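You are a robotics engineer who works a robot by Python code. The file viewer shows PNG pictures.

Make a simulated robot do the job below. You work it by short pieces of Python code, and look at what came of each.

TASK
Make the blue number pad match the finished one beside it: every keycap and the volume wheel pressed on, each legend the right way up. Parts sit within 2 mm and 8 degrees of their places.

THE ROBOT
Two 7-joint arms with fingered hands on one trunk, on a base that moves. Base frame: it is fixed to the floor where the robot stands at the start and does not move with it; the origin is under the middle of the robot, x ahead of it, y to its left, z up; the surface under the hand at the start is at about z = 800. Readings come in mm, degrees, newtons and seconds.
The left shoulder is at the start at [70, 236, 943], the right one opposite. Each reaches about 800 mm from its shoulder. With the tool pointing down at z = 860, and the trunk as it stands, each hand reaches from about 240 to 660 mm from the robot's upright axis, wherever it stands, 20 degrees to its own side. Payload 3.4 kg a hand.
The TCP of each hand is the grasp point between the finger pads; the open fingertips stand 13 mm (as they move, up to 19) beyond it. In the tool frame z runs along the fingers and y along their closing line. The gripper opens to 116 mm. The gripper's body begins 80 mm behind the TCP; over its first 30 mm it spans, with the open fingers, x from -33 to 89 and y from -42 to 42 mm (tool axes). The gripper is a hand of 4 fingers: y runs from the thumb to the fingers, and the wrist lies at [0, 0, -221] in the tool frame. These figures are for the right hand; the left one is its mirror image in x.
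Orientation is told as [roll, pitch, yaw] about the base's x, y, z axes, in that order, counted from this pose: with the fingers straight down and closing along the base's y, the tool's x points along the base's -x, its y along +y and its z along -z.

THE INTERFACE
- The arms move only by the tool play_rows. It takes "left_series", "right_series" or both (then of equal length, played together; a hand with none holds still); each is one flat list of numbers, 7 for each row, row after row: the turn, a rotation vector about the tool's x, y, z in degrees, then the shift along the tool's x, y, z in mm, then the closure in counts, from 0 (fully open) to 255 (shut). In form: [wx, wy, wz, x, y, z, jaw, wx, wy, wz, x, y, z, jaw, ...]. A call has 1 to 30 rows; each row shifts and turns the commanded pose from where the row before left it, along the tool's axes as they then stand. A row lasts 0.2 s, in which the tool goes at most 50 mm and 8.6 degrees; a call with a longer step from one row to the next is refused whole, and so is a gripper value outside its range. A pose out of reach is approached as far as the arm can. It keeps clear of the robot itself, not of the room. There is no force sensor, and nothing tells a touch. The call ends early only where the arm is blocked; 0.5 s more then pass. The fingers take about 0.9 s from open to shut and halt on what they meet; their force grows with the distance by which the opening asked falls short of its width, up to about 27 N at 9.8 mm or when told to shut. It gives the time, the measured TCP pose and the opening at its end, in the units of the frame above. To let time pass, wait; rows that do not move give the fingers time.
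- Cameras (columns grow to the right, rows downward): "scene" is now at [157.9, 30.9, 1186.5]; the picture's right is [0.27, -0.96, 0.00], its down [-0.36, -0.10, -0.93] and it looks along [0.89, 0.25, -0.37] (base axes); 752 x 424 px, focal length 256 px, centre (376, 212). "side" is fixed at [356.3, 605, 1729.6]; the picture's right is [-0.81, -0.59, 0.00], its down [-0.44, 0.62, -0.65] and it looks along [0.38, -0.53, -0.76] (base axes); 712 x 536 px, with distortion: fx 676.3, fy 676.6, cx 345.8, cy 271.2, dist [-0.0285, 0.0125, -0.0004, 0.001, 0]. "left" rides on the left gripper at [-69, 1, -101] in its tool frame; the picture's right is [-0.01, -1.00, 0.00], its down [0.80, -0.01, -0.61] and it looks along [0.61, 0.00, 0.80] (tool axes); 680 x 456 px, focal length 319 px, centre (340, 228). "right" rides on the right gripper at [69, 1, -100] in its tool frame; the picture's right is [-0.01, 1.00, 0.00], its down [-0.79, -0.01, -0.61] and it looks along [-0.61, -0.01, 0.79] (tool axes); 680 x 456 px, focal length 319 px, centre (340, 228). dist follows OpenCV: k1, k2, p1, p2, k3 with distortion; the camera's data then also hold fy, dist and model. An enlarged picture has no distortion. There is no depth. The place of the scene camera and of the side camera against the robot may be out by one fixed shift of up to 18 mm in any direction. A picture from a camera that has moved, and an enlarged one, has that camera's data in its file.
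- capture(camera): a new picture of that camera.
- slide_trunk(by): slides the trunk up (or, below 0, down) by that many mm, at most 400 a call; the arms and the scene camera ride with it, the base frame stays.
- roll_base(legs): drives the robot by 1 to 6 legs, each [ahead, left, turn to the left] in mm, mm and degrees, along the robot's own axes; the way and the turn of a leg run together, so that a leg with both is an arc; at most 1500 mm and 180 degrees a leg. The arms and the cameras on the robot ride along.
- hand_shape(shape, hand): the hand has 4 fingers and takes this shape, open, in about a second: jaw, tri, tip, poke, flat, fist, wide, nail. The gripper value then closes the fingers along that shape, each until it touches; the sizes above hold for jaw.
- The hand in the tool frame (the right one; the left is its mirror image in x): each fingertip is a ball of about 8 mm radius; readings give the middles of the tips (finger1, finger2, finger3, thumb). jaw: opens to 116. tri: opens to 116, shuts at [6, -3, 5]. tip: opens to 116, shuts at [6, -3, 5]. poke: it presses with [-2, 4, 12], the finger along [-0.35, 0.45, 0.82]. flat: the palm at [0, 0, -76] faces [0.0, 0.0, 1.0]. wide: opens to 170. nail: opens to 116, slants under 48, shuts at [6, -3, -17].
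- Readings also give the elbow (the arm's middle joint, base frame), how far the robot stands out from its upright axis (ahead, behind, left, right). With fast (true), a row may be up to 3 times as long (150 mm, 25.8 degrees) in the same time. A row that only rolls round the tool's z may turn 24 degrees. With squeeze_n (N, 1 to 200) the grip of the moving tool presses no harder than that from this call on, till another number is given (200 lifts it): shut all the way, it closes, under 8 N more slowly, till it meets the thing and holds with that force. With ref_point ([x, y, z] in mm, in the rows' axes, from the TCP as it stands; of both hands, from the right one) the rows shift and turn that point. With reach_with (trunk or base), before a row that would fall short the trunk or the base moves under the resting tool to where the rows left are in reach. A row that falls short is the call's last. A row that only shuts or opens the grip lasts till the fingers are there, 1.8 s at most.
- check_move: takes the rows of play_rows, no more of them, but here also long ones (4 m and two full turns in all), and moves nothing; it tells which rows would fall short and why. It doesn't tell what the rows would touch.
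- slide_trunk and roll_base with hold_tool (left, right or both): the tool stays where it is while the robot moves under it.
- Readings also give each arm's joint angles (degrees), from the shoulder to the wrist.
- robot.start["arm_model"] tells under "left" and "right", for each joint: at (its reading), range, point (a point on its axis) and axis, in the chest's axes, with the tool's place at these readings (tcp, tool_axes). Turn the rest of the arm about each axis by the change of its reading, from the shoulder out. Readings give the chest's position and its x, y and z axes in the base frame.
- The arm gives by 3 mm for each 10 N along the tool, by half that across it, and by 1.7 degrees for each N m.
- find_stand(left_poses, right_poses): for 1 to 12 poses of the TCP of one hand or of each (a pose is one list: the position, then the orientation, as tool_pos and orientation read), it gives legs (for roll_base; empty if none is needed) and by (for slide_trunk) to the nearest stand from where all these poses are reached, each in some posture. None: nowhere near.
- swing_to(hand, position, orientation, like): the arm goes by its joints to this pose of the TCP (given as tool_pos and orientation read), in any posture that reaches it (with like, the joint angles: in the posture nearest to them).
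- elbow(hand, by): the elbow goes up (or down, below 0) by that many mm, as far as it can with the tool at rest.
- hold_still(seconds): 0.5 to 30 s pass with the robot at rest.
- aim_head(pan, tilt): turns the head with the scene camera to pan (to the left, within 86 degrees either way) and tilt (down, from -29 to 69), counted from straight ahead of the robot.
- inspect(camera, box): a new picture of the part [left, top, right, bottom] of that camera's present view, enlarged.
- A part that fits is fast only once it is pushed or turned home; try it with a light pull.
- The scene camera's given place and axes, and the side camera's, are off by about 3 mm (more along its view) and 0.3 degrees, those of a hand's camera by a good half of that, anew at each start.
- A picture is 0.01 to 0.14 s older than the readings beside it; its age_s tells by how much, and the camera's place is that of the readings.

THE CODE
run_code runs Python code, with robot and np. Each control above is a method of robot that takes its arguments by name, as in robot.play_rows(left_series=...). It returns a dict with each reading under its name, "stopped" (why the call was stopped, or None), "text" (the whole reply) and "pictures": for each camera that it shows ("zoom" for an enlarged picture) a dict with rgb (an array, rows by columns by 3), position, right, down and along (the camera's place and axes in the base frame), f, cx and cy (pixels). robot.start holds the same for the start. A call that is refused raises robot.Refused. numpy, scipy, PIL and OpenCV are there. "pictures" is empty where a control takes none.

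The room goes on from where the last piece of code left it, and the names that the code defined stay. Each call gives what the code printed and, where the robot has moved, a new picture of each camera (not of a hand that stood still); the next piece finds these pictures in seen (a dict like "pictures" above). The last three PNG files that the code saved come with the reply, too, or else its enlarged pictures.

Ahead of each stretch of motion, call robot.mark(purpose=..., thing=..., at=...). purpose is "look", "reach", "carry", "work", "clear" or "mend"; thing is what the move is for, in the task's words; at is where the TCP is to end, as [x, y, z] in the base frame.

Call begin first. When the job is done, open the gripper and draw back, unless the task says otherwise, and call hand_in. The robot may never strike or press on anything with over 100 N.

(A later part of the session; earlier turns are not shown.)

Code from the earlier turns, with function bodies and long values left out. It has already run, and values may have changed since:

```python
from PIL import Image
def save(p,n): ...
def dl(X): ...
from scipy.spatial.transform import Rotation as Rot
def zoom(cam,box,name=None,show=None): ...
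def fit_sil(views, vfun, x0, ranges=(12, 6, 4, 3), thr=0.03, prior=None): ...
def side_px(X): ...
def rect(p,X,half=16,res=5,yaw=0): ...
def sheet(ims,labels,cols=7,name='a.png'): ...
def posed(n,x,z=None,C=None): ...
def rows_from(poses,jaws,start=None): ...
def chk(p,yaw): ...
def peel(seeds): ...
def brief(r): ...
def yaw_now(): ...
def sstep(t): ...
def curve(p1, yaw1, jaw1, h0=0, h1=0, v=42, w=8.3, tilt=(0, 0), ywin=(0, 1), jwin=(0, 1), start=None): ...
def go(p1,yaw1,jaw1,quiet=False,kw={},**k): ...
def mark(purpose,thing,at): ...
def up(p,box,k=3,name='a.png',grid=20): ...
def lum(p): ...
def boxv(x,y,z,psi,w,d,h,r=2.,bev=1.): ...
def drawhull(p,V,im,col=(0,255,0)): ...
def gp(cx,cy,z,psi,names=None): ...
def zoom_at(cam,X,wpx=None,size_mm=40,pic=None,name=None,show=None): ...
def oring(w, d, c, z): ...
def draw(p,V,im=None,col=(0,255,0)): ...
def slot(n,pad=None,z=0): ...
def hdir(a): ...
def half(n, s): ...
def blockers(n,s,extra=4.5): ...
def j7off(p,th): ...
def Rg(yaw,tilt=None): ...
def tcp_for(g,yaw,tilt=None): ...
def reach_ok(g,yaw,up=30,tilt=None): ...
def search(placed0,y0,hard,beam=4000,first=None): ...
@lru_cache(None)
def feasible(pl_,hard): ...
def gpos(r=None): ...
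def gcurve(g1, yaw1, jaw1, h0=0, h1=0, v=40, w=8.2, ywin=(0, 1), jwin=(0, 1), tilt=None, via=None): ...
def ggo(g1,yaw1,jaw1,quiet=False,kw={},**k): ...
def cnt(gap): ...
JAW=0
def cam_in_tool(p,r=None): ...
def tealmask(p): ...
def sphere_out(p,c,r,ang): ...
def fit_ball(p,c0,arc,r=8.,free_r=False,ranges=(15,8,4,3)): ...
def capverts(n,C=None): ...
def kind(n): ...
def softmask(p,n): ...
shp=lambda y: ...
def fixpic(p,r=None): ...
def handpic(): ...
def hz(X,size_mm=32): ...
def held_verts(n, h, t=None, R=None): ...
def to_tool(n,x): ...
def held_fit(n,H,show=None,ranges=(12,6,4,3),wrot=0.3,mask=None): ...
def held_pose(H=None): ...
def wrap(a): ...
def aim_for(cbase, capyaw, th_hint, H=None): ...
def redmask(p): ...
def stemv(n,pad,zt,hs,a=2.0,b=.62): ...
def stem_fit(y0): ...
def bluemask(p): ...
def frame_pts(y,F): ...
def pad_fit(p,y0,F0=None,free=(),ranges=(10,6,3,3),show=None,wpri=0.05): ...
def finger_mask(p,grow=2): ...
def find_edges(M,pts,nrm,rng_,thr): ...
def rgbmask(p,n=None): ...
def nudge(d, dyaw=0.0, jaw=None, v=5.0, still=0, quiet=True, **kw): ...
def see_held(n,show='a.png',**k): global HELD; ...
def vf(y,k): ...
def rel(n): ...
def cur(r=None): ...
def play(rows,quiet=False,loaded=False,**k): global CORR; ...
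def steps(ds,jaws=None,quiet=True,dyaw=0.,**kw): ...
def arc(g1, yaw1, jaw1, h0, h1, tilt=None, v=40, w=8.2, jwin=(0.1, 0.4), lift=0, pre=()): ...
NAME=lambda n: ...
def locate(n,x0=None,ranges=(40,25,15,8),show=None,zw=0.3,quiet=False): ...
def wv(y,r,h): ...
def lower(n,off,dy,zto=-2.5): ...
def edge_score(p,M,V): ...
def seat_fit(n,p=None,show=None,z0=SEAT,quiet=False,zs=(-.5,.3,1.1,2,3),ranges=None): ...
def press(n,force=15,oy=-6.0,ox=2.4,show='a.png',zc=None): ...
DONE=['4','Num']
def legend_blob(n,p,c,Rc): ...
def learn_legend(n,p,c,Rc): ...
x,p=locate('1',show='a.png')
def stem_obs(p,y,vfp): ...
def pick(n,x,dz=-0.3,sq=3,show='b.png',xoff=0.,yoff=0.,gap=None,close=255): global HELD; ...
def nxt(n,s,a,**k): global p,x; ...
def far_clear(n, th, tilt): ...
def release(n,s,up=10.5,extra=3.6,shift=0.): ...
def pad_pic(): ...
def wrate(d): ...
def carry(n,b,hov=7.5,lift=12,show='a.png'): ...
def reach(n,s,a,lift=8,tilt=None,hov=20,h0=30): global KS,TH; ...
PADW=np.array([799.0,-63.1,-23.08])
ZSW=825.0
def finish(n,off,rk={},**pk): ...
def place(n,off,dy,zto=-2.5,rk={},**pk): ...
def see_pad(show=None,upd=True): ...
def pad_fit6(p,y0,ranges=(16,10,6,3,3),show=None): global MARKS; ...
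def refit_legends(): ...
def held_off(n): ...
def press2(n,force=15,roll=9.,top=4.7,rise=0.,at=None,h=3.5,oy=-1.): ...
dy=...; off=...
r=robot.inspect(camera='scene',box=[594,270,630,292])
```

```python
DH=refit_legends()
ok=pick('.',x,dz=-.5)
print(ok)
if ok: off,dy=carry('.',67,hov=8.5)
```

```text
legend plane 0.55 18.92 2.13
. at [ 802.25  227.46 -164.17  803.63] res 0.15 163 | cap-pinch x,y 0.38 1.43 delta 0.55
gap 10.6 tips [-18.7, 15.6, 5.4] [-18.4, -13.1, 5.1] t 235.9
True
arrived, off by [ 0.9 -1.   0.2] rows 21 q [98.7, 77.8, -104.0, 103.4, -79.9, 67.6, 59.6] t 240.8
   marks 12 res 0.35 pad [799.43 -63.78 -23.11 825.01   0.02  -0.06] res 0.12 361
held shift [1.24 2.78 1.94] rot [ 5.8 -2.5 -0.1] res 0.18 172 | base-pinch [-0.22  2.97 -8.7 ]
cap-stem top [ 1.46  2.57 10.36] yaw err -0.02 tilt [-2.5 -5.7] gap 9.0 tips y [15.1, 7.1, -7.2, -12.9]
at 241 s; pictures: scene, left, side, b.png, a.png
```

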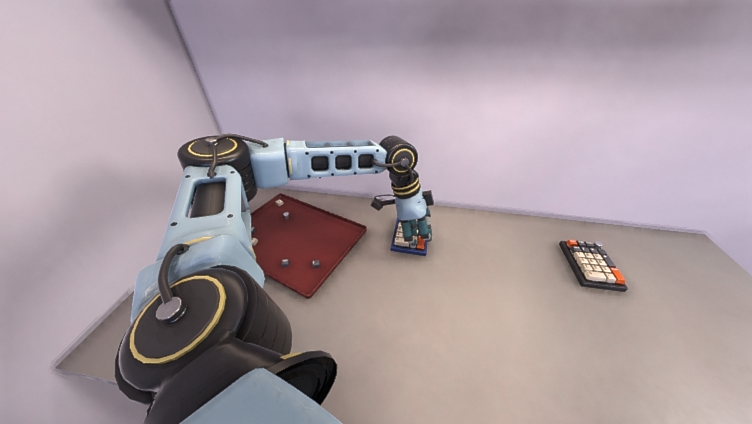

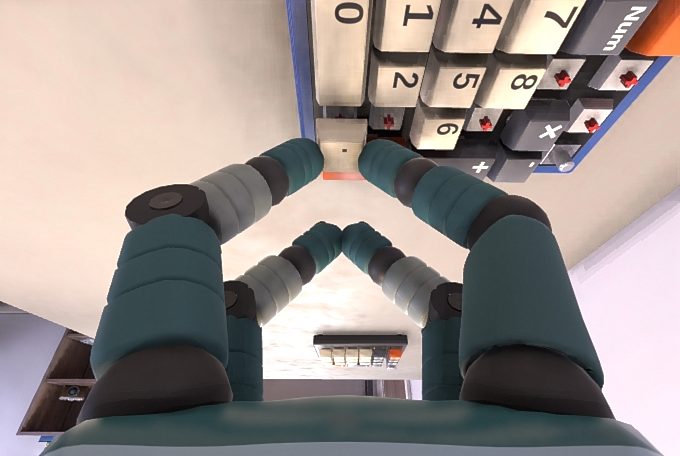

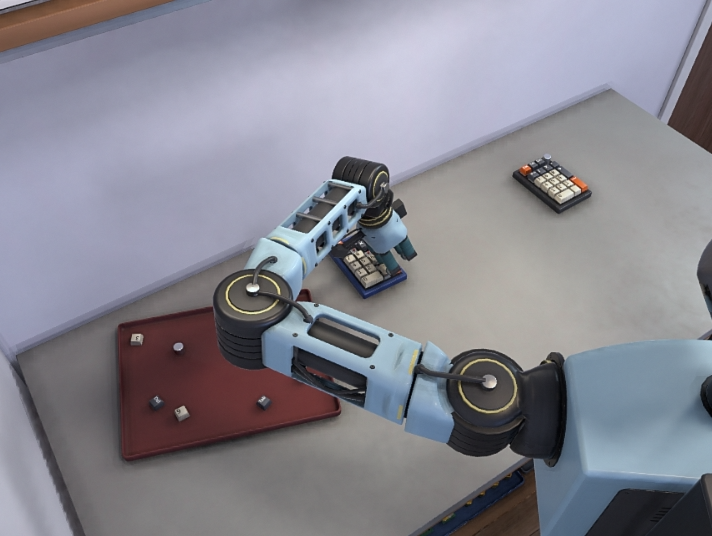

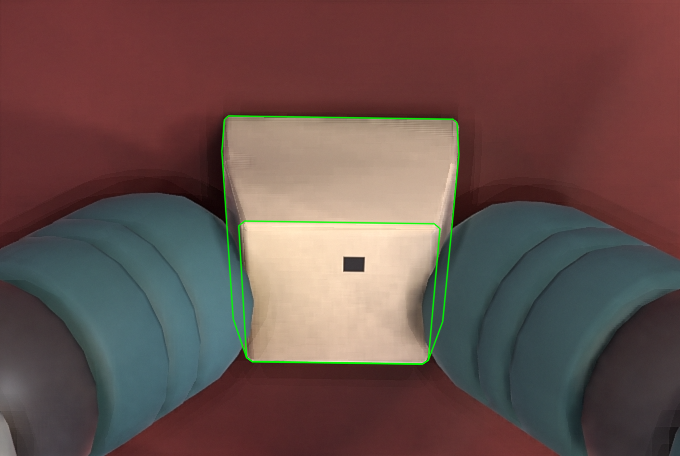

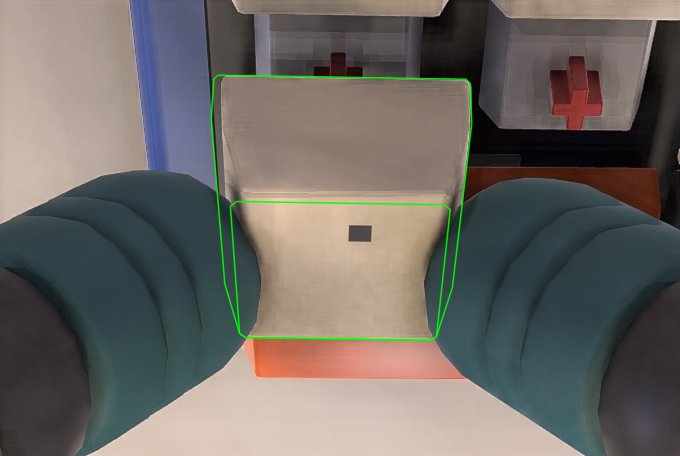

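```python
t,R=cur();c,yw,Rc=held_pose()
HELD=(R.T@(c-np.array([1.24,2.78,1.94])-t),R.T@Rot.from_rotvec(np.radians([5.8,-2.5,-.1])).as_matrix().T@Rc)
H0=HELD
off=held_off('.')
off,dy=see_held('.','a.png',ranges=(5,4,3))
```

```text
marks 13 res 0.33 pad [799.43 -63.77 -23.11 825.01   0.02  -0.07] res 0.12 370
cap-stem [ 0.22 -0.21  8.42] along cam dir -0.11 closing -0.28 yaw 0.08 pinch h 19.05
held shift [1.14 2.53 1.71] rot [ 8.3 -3.4  0. ] res 0.29 144 | base-pinch [-0.33  2.72 -8.93]
cap-stem top [ 1.36  2.32 10.12] yaw err 0.1 tilt [-3.3 -8.2] gap 9.0 tips y [15.1, 7.1, -7.2, -12.9]
at 241 s; pictures: a.png
```

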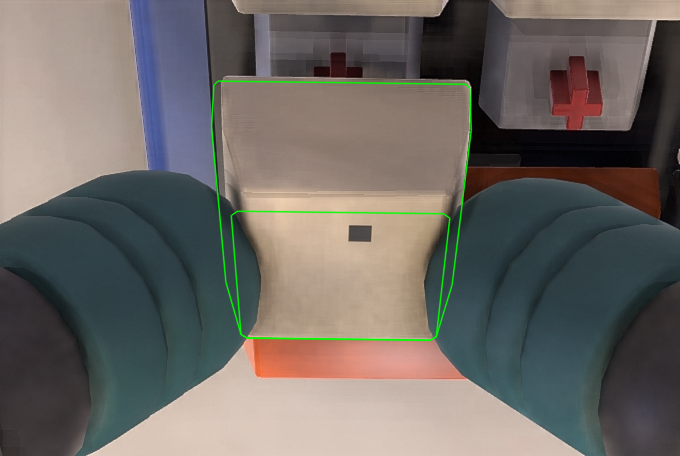

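```python
HELD=H0
def held_show(n,show='a.png',fit=True):
    global HELD
    t,R=cur();c,yw,Rc=held_pose();V=capverts(n)@Rc.T+c;p=hz(c+Rc@[0,0,5],34)
    if fit: # shift only, across the line of sight
        v=c+Rc@[0,0,5]-p['position'];v/=np.linalg.norm(v)
        y,e,m=fit_sil([(p,rgbmask(p))],lambda y,k:V+y,np.zeros(3),ranges=(5,4,3),prior=lambda y:np.array([(y@v)*30]))
        print('shift',y.round(2),'res',round(e,2),m);V=V+y;HELD=(R.T@(c+y-t),HELD[1])
    Image.fromarray(draw(p,V)).save(show)
held_show('.','a.png',False)
held_show('.','b.png',True);off=held_off('.')
```

```text
shift [ 0.    0.43 -0.35] res 0.16 161
   marks 12 res 0.36 pad [799.41 -63.78 -23.12 824.98   0.03  -0.07] res 0.12 359
cap-stem [0.24 0.21 8.09] along cam dir 0.29 closing -0.14 yaw 0.1 pinch h 19.08
at 241 s; pictures: a.png, b.png
```

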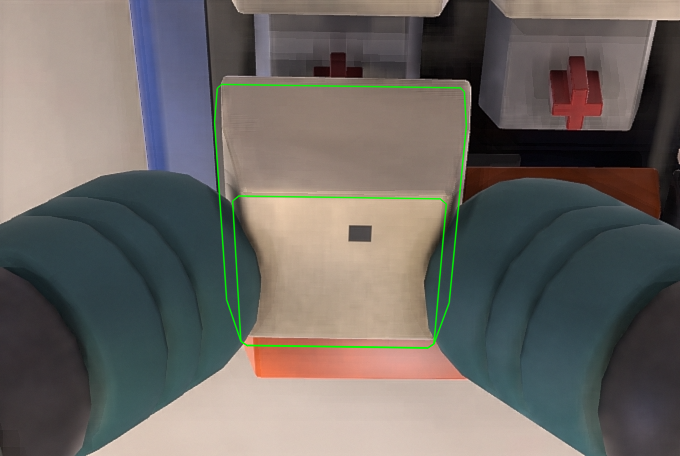

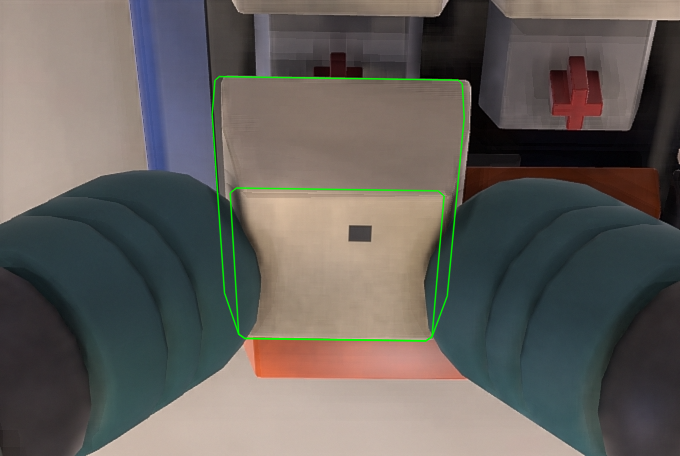

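```python
t,R=cur();HELD=(HELD[0]+R.T@(-.45*hdir(yaw_now()+90)),HELD[1])
off=held_off('.')
def lower2(n,off,zto,dy=0.):
    dz=zto-off[2];z1=min(0,max(dz,2.-off[2]))
    ds=[[-off[0],-off[1],z1*.6],[0,0,z1*.4]]+([[0,0,(dz-z1)/2]]*2 if abs(dz-z1)>.1 else [])
    steps(ds,dyaw=-dy if abs(dy)>.6 else 0,loaded=True)
    o=held_off(n);held_show(n,'a.png',False);return o
off=lower2('.',off,-2.3)
```

```text
marks 12 res 0.36 pad [799.41 -63.78 -23.12 824.99   0.02  -0.07] res 0.12 357
cap-stem [0.65 0.04 8.09] along cam dir 0.29 closing -0.59 yaw 0.1 pinch h 19.08
   marks 12 res 0.26 pad [798.57 -62.62 -23.12 825.26   0.06  -0.12] res 0.12 353
cap-stem [-0.07 -0.55 -1.19] along cam dir -0.53 closing -0.15 yaw 0.03 pinch h 9.8
at 242 s; pictures: scene, left, side, a.png
```

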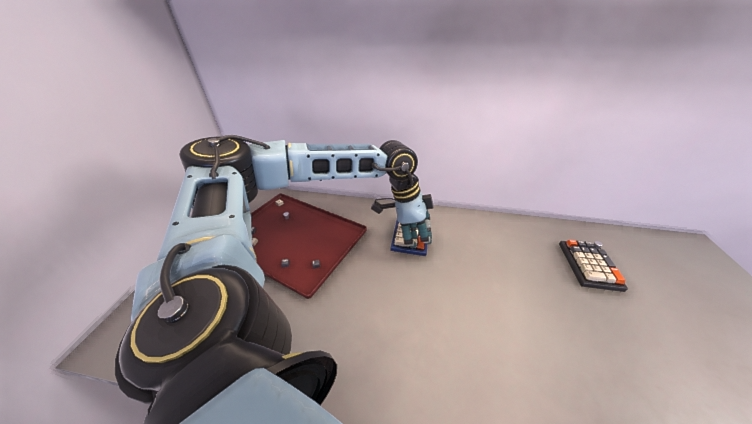

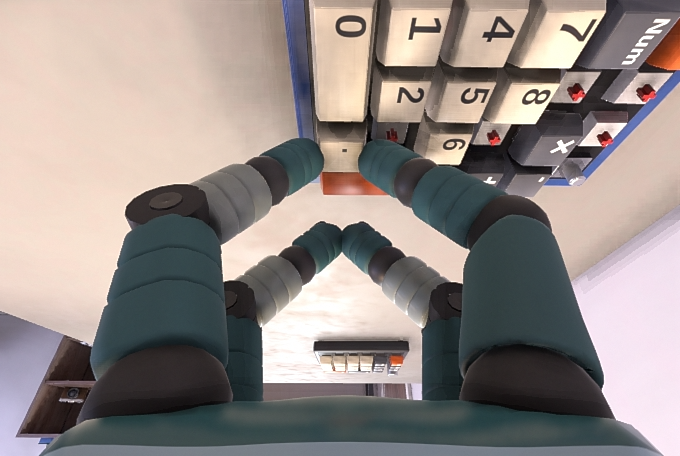

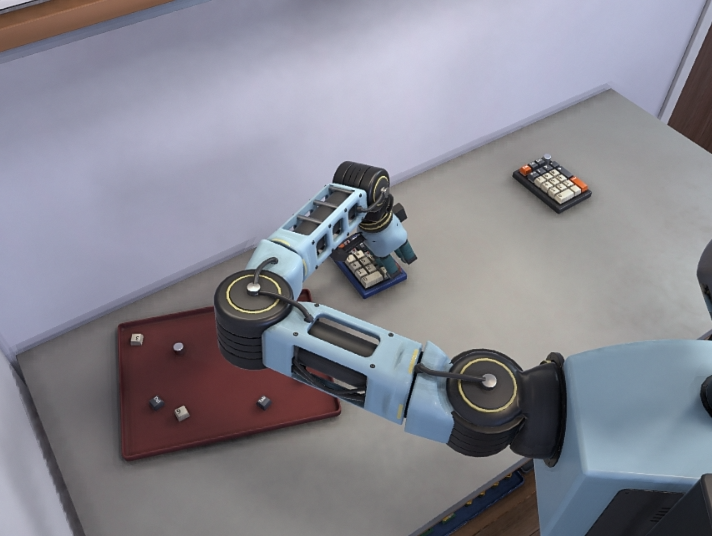

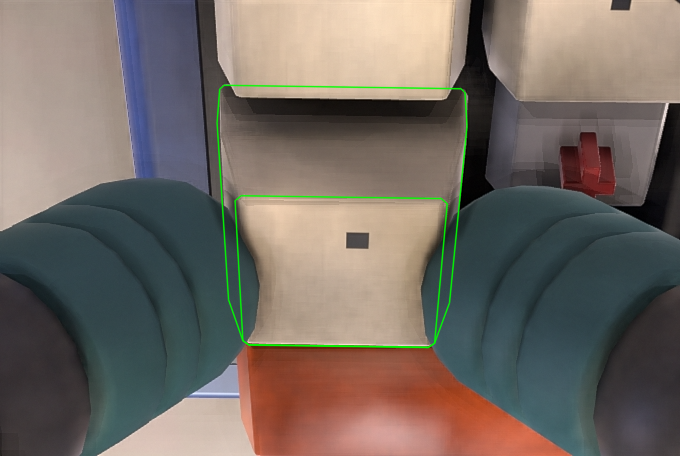

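```python
if finish('.',off):
    KS=180;print(far_clear('Del',80,17),far_clear('Del',80,19))
    TILT=17. if (far_clear('Del',80,17) or (9,))[0]>2.5 else 19.
    nxt('Del',180,80)
```

```text
marks 11 res 0.39 pad [797.51 -63.16 -23.09 826.05   0.01  -0.13] res 0.12 373
. seat: xy [-0.14 -0.38] z-stem top -6.07 yaw 0.5 res 0.17 184
   marks 11 res 0.31 pad [798.51 -62.55 -23.03 824.4   -0.01  -0.11] res 0.12 346
pressed: pinch [ 3.24 -6.07 14.47] force about 14 tips [-19.5, 6.1, 3.7] [-18.6, -5.1, 4.1] t 245.5
None None
arrived, off by [-1.8  1.3 -0.4] rows 15 q [104.4, 121.6, -99.1, 76.2, -80.9, 89.7, 4.7] t 249.3
Del at [ 899.33  364.23 -100.39  803.32] res 0.41 233 | cap-pinch x,y 0.77 -0.65 delta 20.02
   legend Del (array([-0.28,  3.27, 10.08]), np.float64(30.18))
at 249 s; pictures: scene, left, side, b.png, c.png
```

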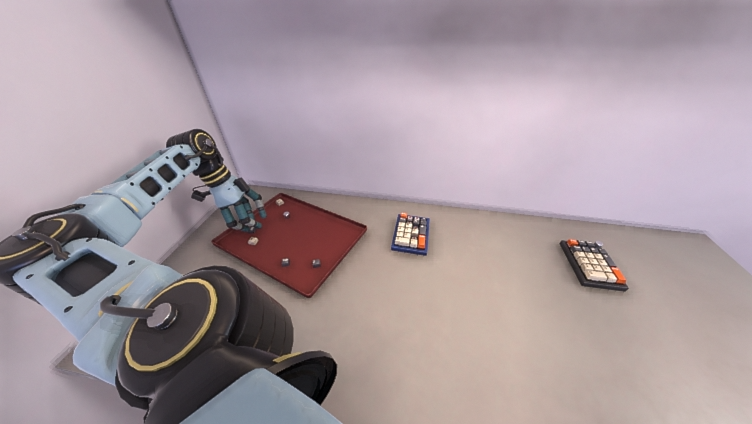

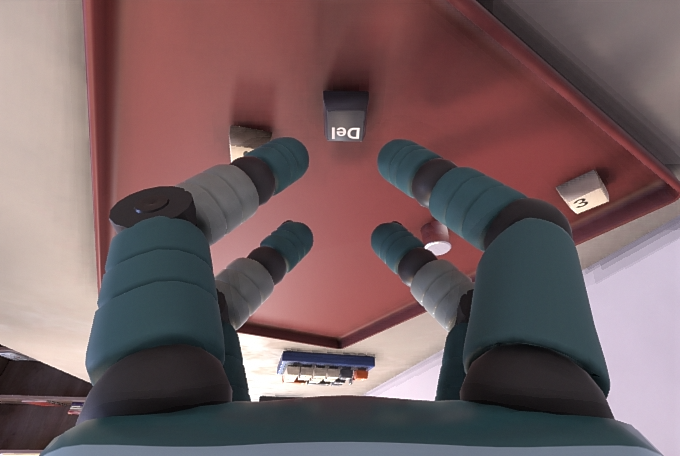

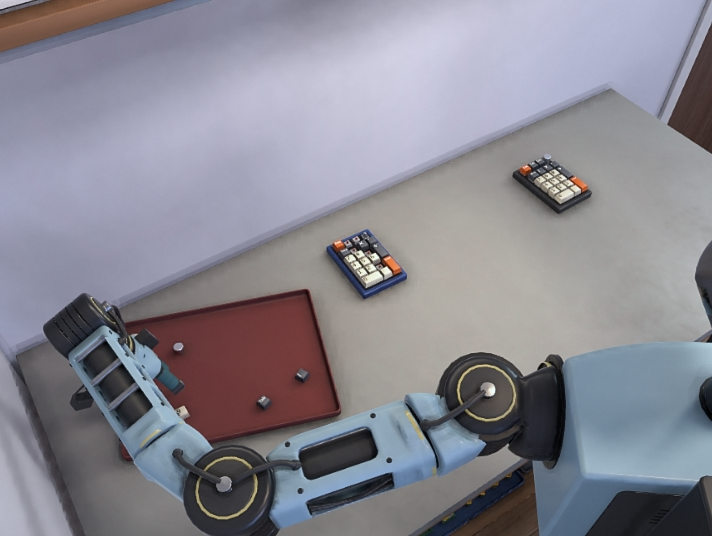

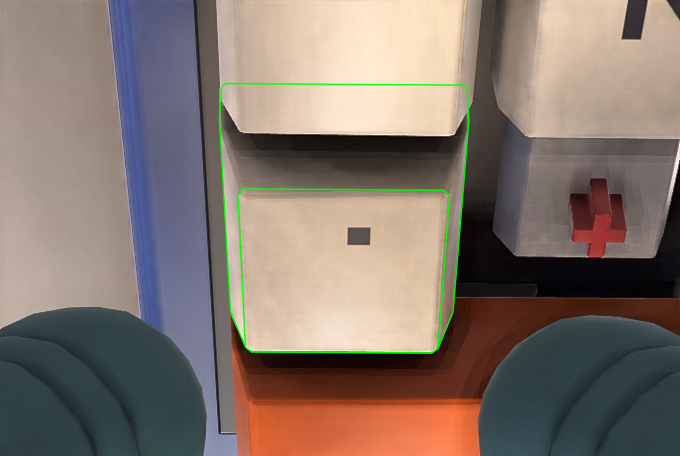

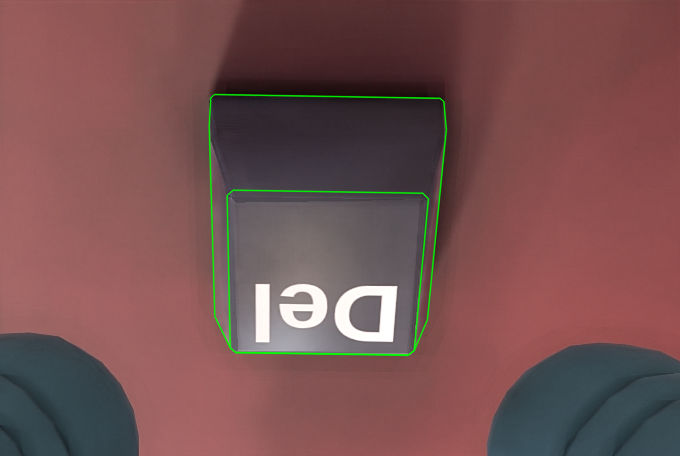

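```python
DH=refit_legends()
ok=pick('Del',x,dz=-.5);H0=HELD
print(ok)
if ok: off,dy=carry('Del',157,hov=8.5)
```

```text
legend plane 0.55 25.32 2.36
Del at [ 898.32  362.49 -100.41  803.71] res 0.22 165 | cap-pinch x,y -1.02 1.61 delta 1.46
gap 6.2 tips [-18.9, 14.2, 4.8] [-18.0, -12.9, 5.1] t 251.1
True
arrived, off by [ 0.6 -1.4  1.7] rows 16 q [97.7, 62.0, -104.2, 84.4, -100.7, 74.0, 151.0] t 254.9
   marks 6 res 0.61 pad [799.49 -63.28 -23.19 825.87  -0.17  -0.03] res 0.11 356
held shift [-0.15  0.26 -0.08] rot [-0.   0.2 -0.2] res 0.32 174 | base-pinch [ -1.73  -0.82 -11.62]
cap-stem top [-0.17 -0.98  9.23] yaw err -0.38 tilt [0.3 0.1] gap 7.3 tips y [14.2, 4.1, -7.9, -11.7]
at 255 s; pictures: scene, left, side, b.png, a.png
```

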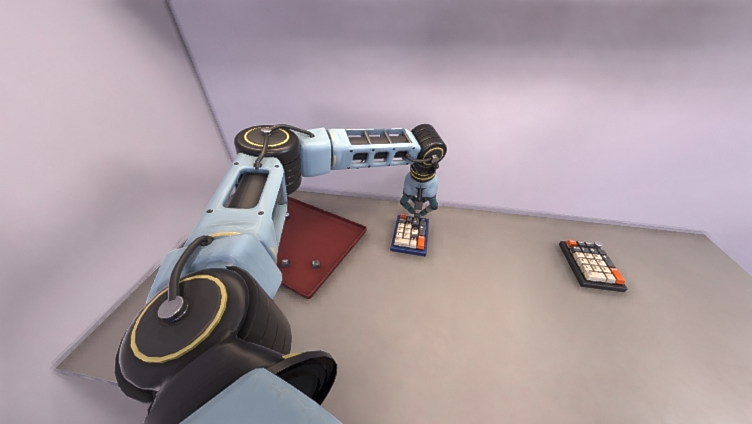

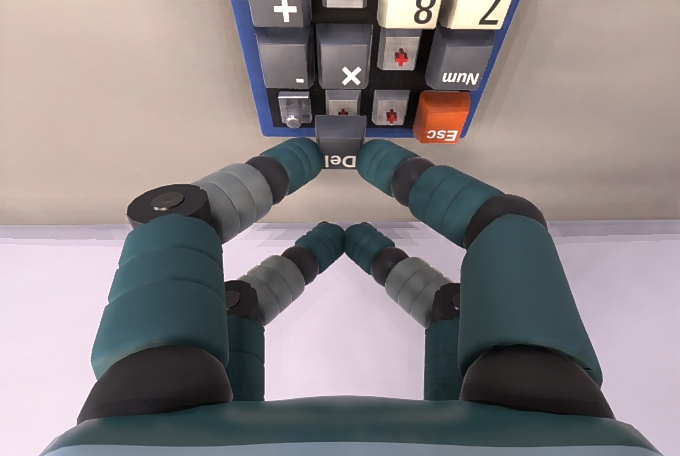

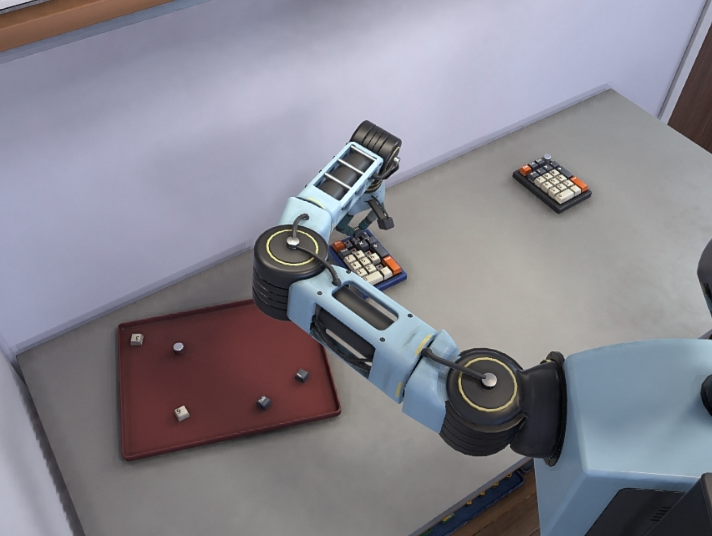

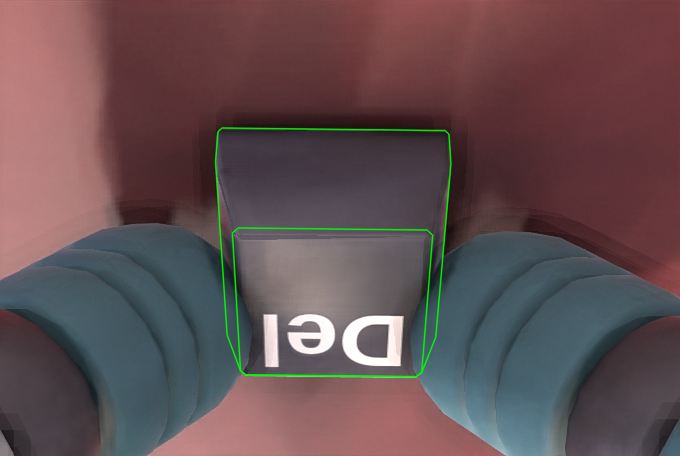

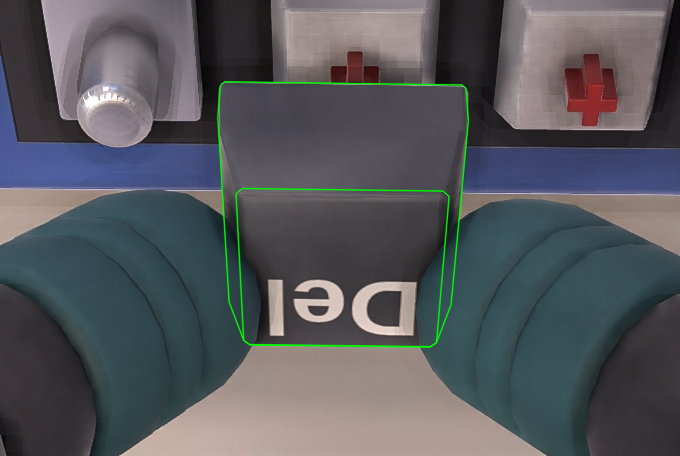

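```python
off=lower2('Del',off,2.0,dy)
```

```text
marks 6 res 0.52 pad [800.35 -63.58 -23.07 823.93   0.01  -0.08] res 0.1 276
cap-stem [-0.18  0.05  1.97] along cam dir 0.18 closing 0.02 yaw -0.43 pinch h 13.59
at 256 s; pictures: scene, left, side, a.png
```

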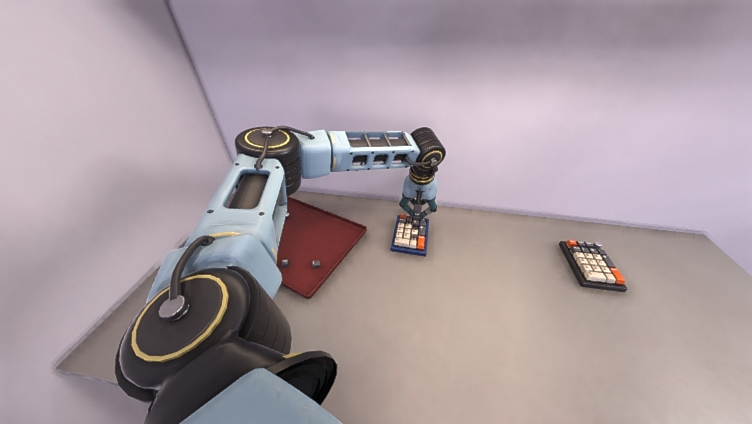

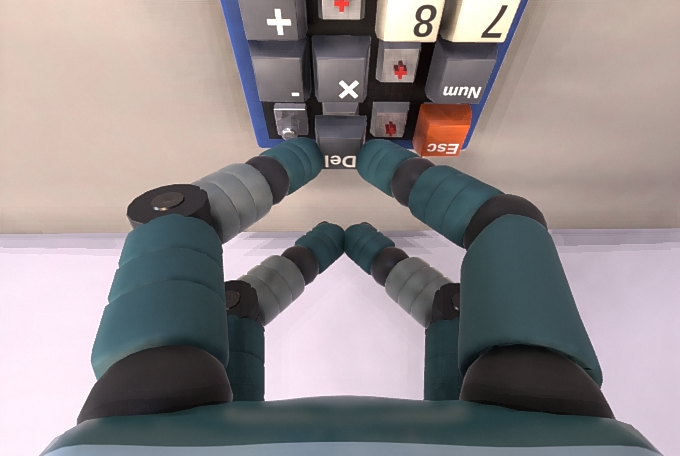

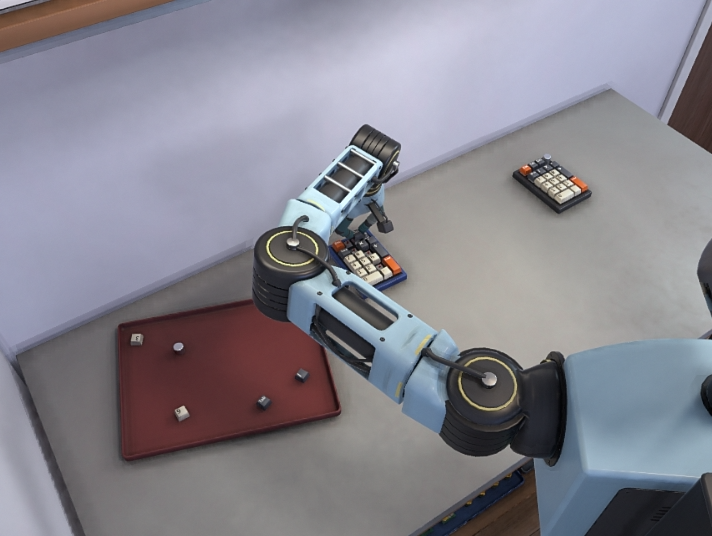

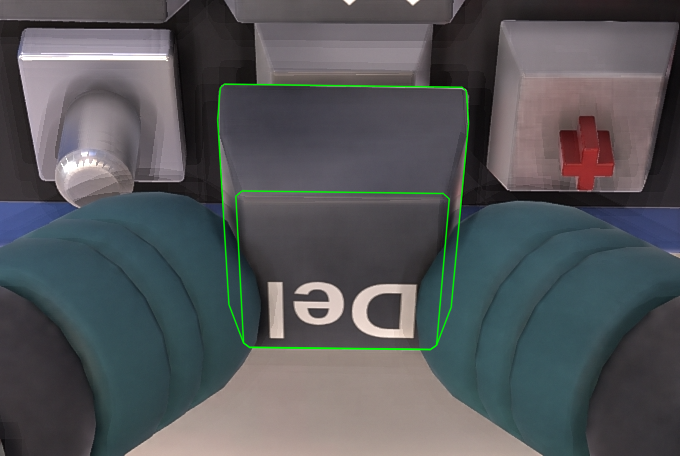

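```python
y=release('Del',KS,up=5.5)
if abs(y[2])<1.0 and np.linalg.norm(y[:2])<.9 and abs(y[3])<3:
    press('Del',show=None);DONE.append('Del')
    KS=90;print(far_clear('Tab',89,17),far_clear('Tab',89,19))
    TILT=17. if (far_clear('Tab',89,17) or (9,))[0]>2.5 else 19.
    nxt('Tab',90,89)
else: print('not seated')
```

```text
marks 6 res 0.59 pad [799.62 -63.27 -23.07 824.36   0.04  -0.11] res 0.11 333
Del seat: xy [ 0.02 -0.07] z-stem top -6.1 yaw 0.4 res 0.28 247
   marks 6 res 0.49 pad [800.13 -62.6  -23.07 825.12  -0.04   0.05] res 0.1 340
pressed: pinch [ 1.91 -5.23 15.02] force about 15 tips [-18.7, 6.4, 4.2] [-18.5, -5.6, 5.0] t 258.9
None None
arrived, off by [-1.2  1.  -0. ] rows 14 q [103.1, 140.6, -100.4, 123.3, -87.0, 82.3, 41.7] t 262.3
Tab at [764.49 266.02  -0.49 802.85] res 0.52 235 | cap-pinch x,y 0.22 0.23 delta 20.85
   legend Tab (array([ 0.7 ,  2.85, 10.08]), np.float64(26.65))
at 262 s; pictures: scene, left, side, b.png, c.png
```

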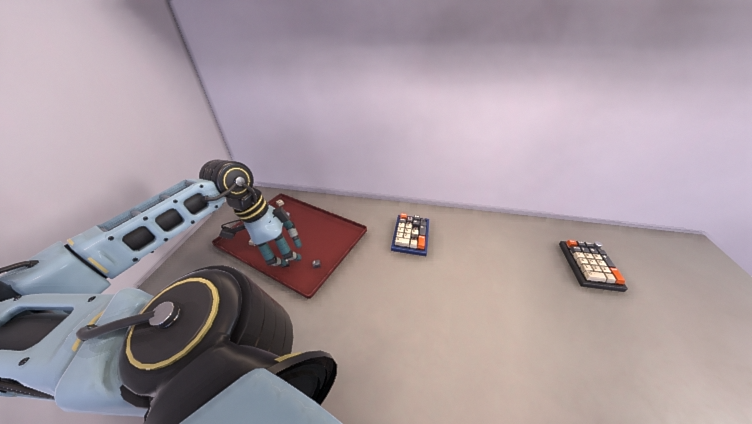

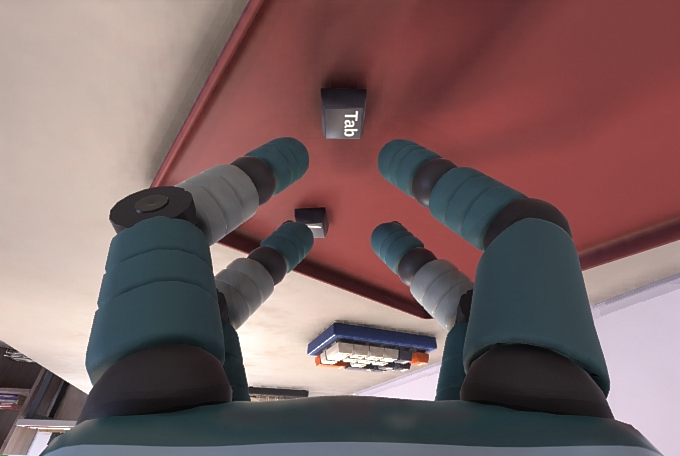

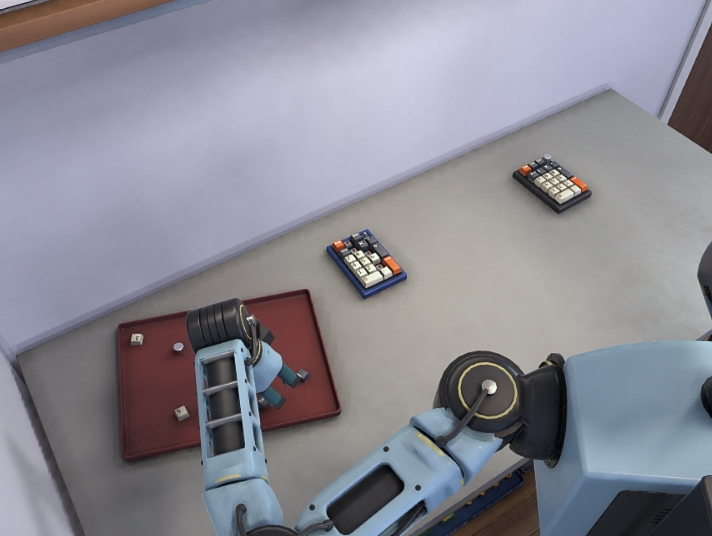

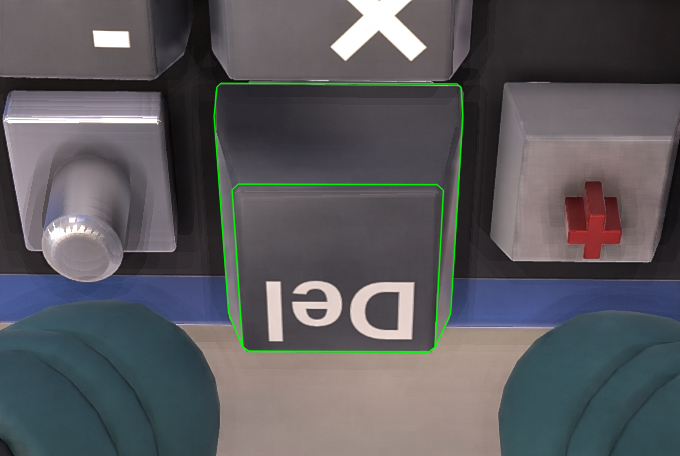

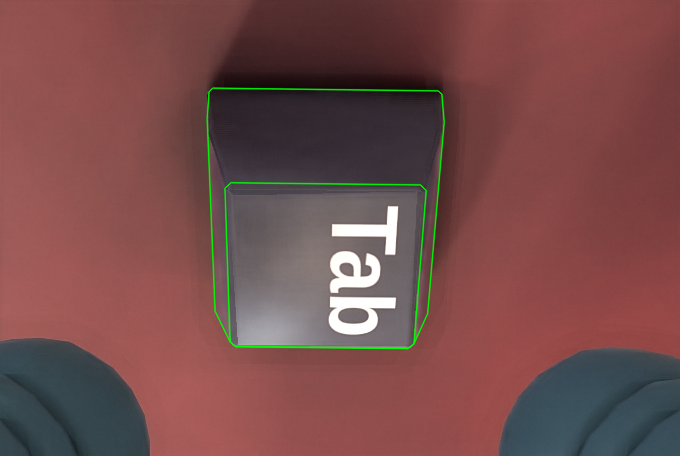

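```python
DH=refit_legends()
ok=pick('Tab',x,dz=-.5);H0=HELD
print(ok)
if ok: off,dy=carry('Tab',67,hov=8.5)
```

```text
legend plane 0.55 25.32 2.36
Tab at [763.74 265.31  -1.34 803.69] res 0.32 163 | cap-pinch x,y -0.22 1.29 delta 0.86
gap 6.1 tips [-19.1, 15.0, 4.8] [-17.9, -12.8, 4.6] t 264.1
True
arrived, off by [-0.8  0.8  0.7] rows 13 q [98.5, 64.9, -106.5, 73.2, -70.9, 71.2, 41.3] t 267.4
   marks 13 res 0.38 pad [798.65 -62.42 -23.1  825.83  -0.08   0.11] res 0.11 371
held shift [0.64 1.25 0.67] rot [ 5.  -2.3 -0.2] res 0.58 170 | base-pinch [ -0.54   1.92 -10.27]
cap-stem top [0.27 1.22 8.92] yaw err 0.0 tilt [-1.9 -4.9] gap 6.9 tips y [15.0, 7.3, -6.0, -12.3]
at 267 s; pictures: scene, left, side, b.png, a.png
```

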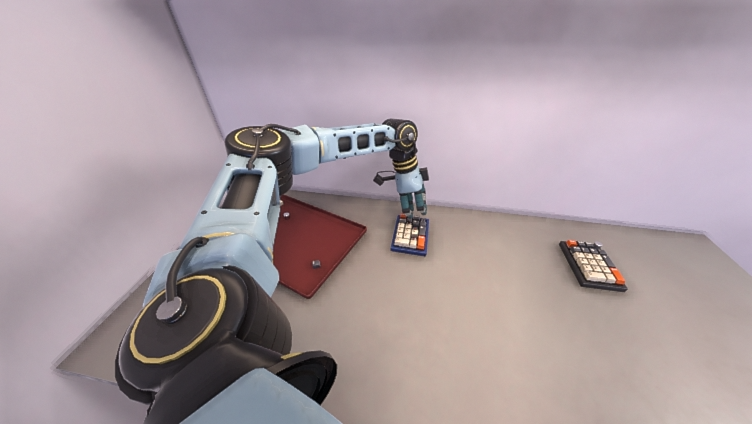

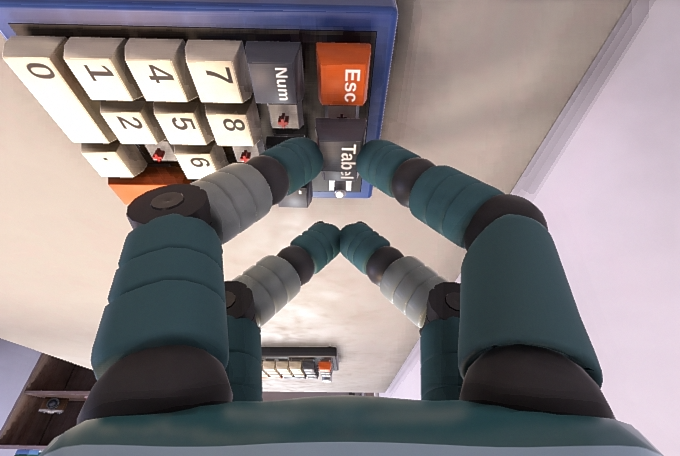

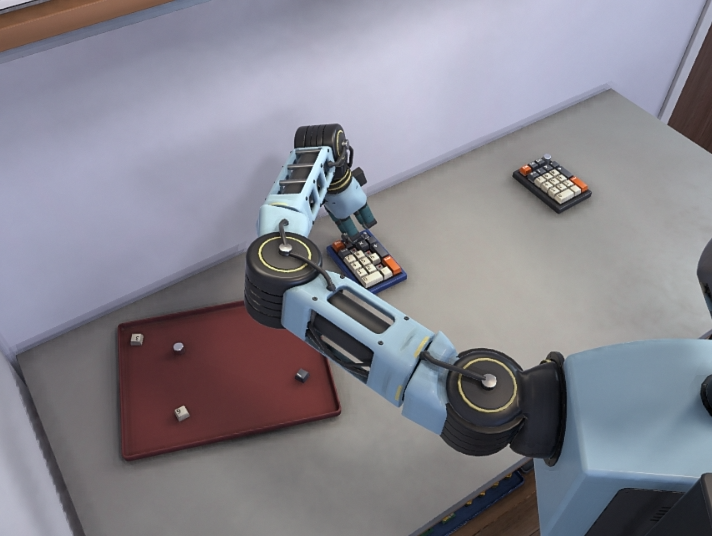

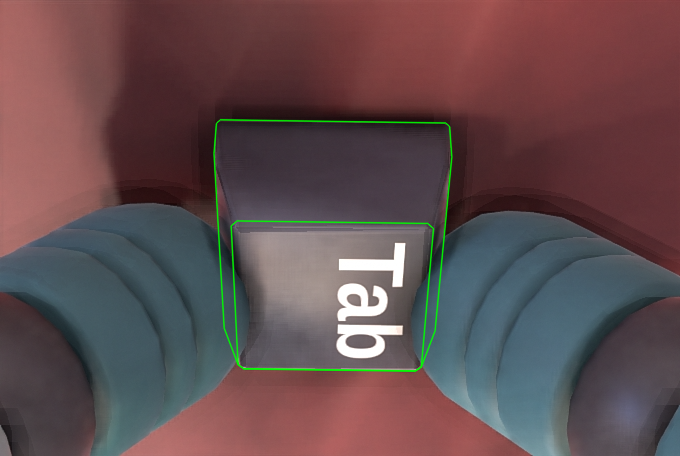

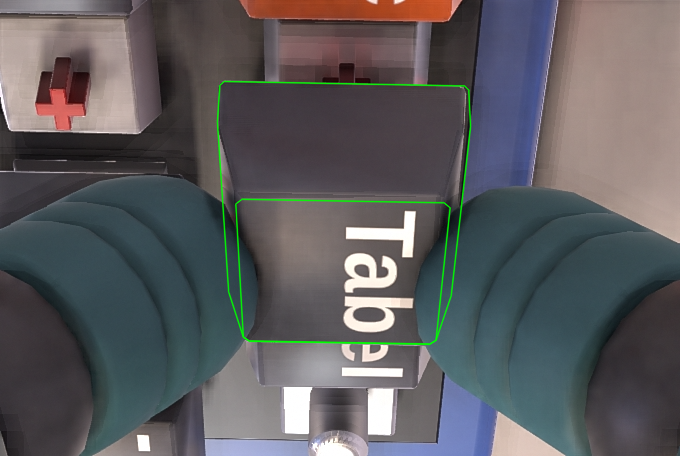

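```python
HELD=H0;held_show('Tab','a.png',True);off=held_off('Tab')
```

```text
shift [-0.09 -0.23 -0.79] res 0.59 165
   marks 12 res 0.34 pad [798.63 -62.42 -23.09 825.84  -0.06   0.07] res 0.11 359
cap-stem [-0.46 -0.27  7.45] along cam dir -0.42 closing 0.32 yaw 0.13 pinch h 19.17
at 267 s; pictures: a.png
```

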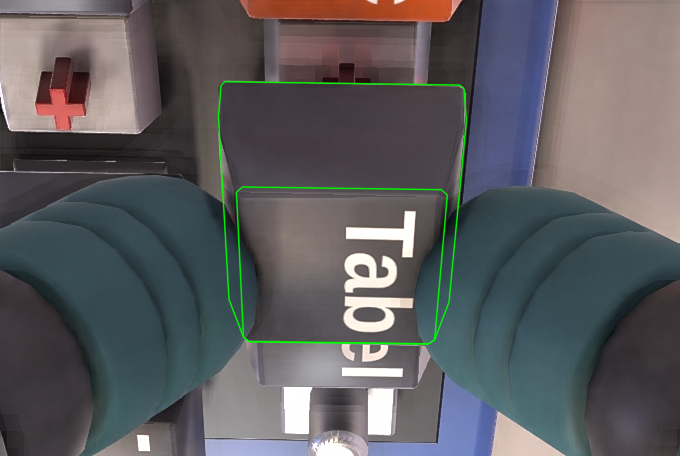

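```python
off=lower2('Tab',off+np.r_[.2*hdir(yaw_now())[:2],0],-2.3)
if finish('Tab',off):
    KS=90;print(far_clear('/',95,17))
    TILT=19.;nxt('/',90,95)
```

```text
marks 11 res 0.35 pad [798.83 -63.43 -23.1  824.37  -0.09   0.13] res 0.13 373
cap-stem [ 0.18 -0.35 -2.26] along cam dir -0.25 closing -0.3 yaw 0.13 pinch h 9.48
   marks 12 res 0.28 pad [798.76 -64.16 -23.08 824.34  -0.07   0.03] res 0.12 371
Tab seat: xy [ 0.03 -0.41] z-stem top -6.17 yaw -0.4 res 0.21 198
   marks 12 res 0.35 pad [798.22 -63.92 -23.12 824.7   -0.     0.17] res 0.1 352
pressed: pinch [ 2.71 -5.   15.5 ] force about 17 tips [-18.5, 6.3, 5.1] [-17.3, -6.1, 5.4] t 272.4
None
arrived, off by [0.3 0.  0.3] rows 11 q [103.7, 133.7, -103.7, 130.6, -90.3, 76.5, 60.8] t 275.2
/ at [747.82 192.25   4.8  803.07] res 0.53 234 | cap-pinch x,y -0.24 0.16 delta 20.98
   legend / (array([-4.14,  2.01, 10.08]), np.float64(10.37))
at 275 s; pictures: scene, left, side, a.png, b.png, c.png
```

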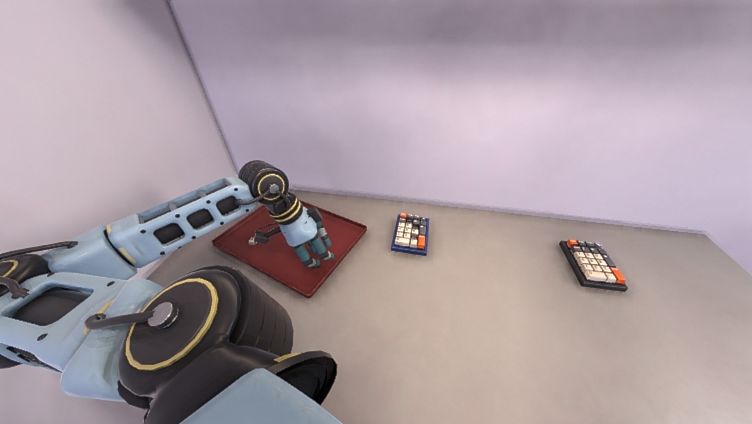

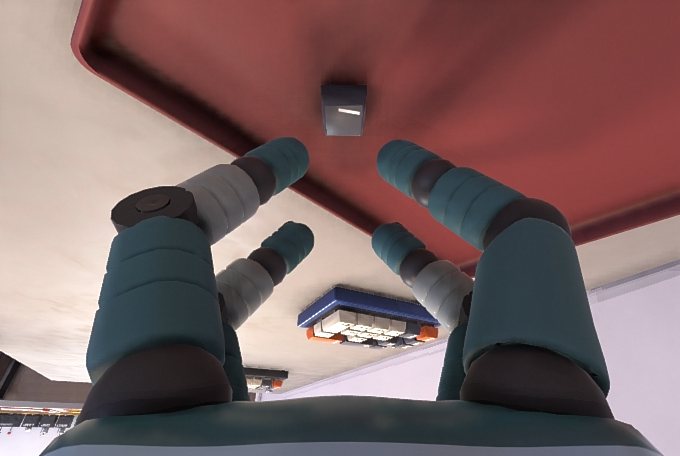

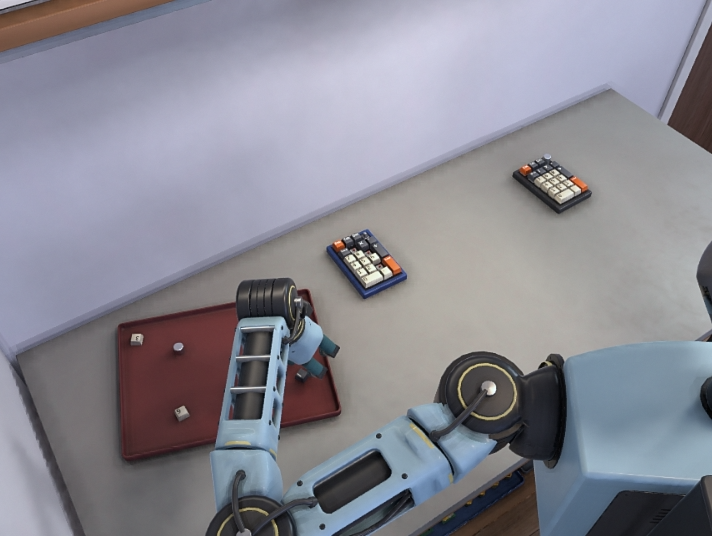

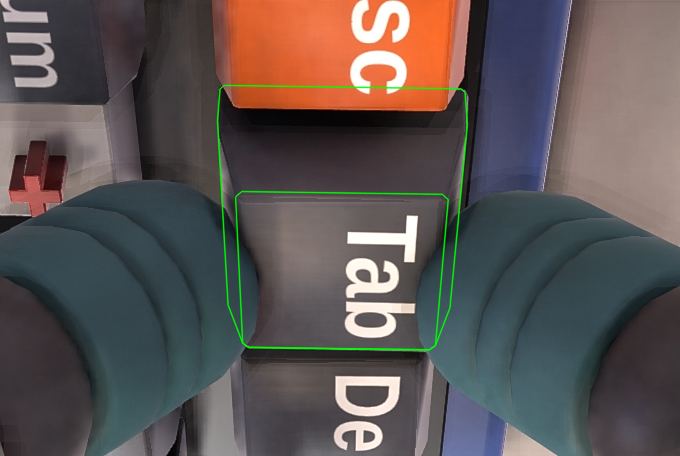

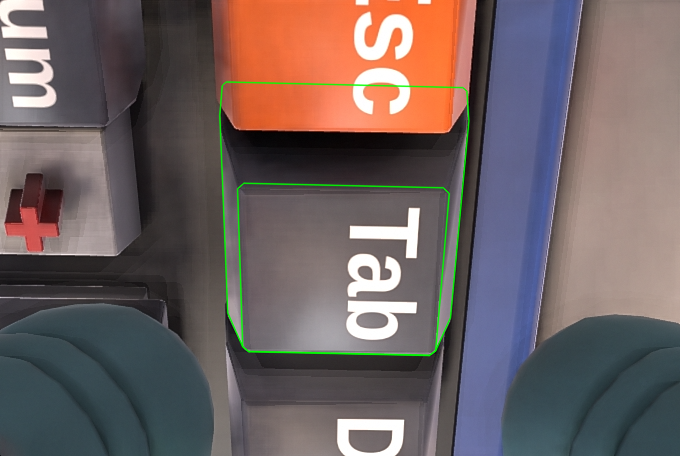

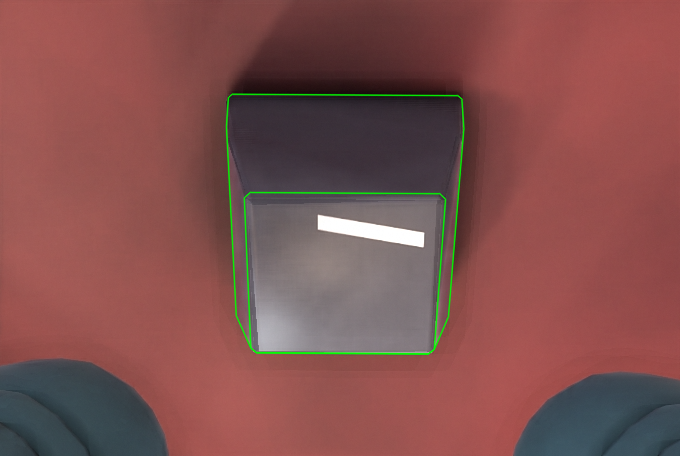

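```python
def carry2(n,b,hov=9.5,lift=12):
    g,th=aim_for(slot(n,PADW,ZSW+hov),PADW[2],b)
    mark('carry',NAME(n),tcp_for(g-[0,0,hov-4],th))
    arc(g,th,JAW,45,40,lift=lift,w=wrate(th-yaw_now()))
    see_pad();held_show(n,'a.png',True);return held_off(n)
DH=refit_legends()
ok=pick('/',x,dz=-.5);H0=HELD
print(ok)
if ok: off=carry2('/',67)
```

```text
legend plane 0.55 27.14 2.52
/ at [745.16 190.19   4.18 803.51] res 0.33 161 | cap-pinch x,y -0.32 1.95 delta 0.67
gap 9.8 tips [-18.8, 16.0, 4.2] [-17.6, -11.9, 5.5] t 277.2
True
arrived, off by [-0.6 -1.  -1. ] rows 11 q [101.1, 69.8, -108.6, 81.9, -71.5, 68.6, 44.3] t 280.1
   marks 11 res 0.31 pad [798.86 -63.97 -23.23 824.06   0.03   0.25] res 0.08 354
shift [ 0.43  0.25 -0.38] res 0.59 108
   marks 10 res 0.37 pad [798.86 -63.98 -23.23 824.07   0.01   0.27] res 0.09 342
cap-stem [0.02 0.14 8.96] along cam dir 0.14 closing 0.04 yaw -0.16 pinch h 20.1
at 280 s; pictures: scene, left, side, b.png, a.png
```

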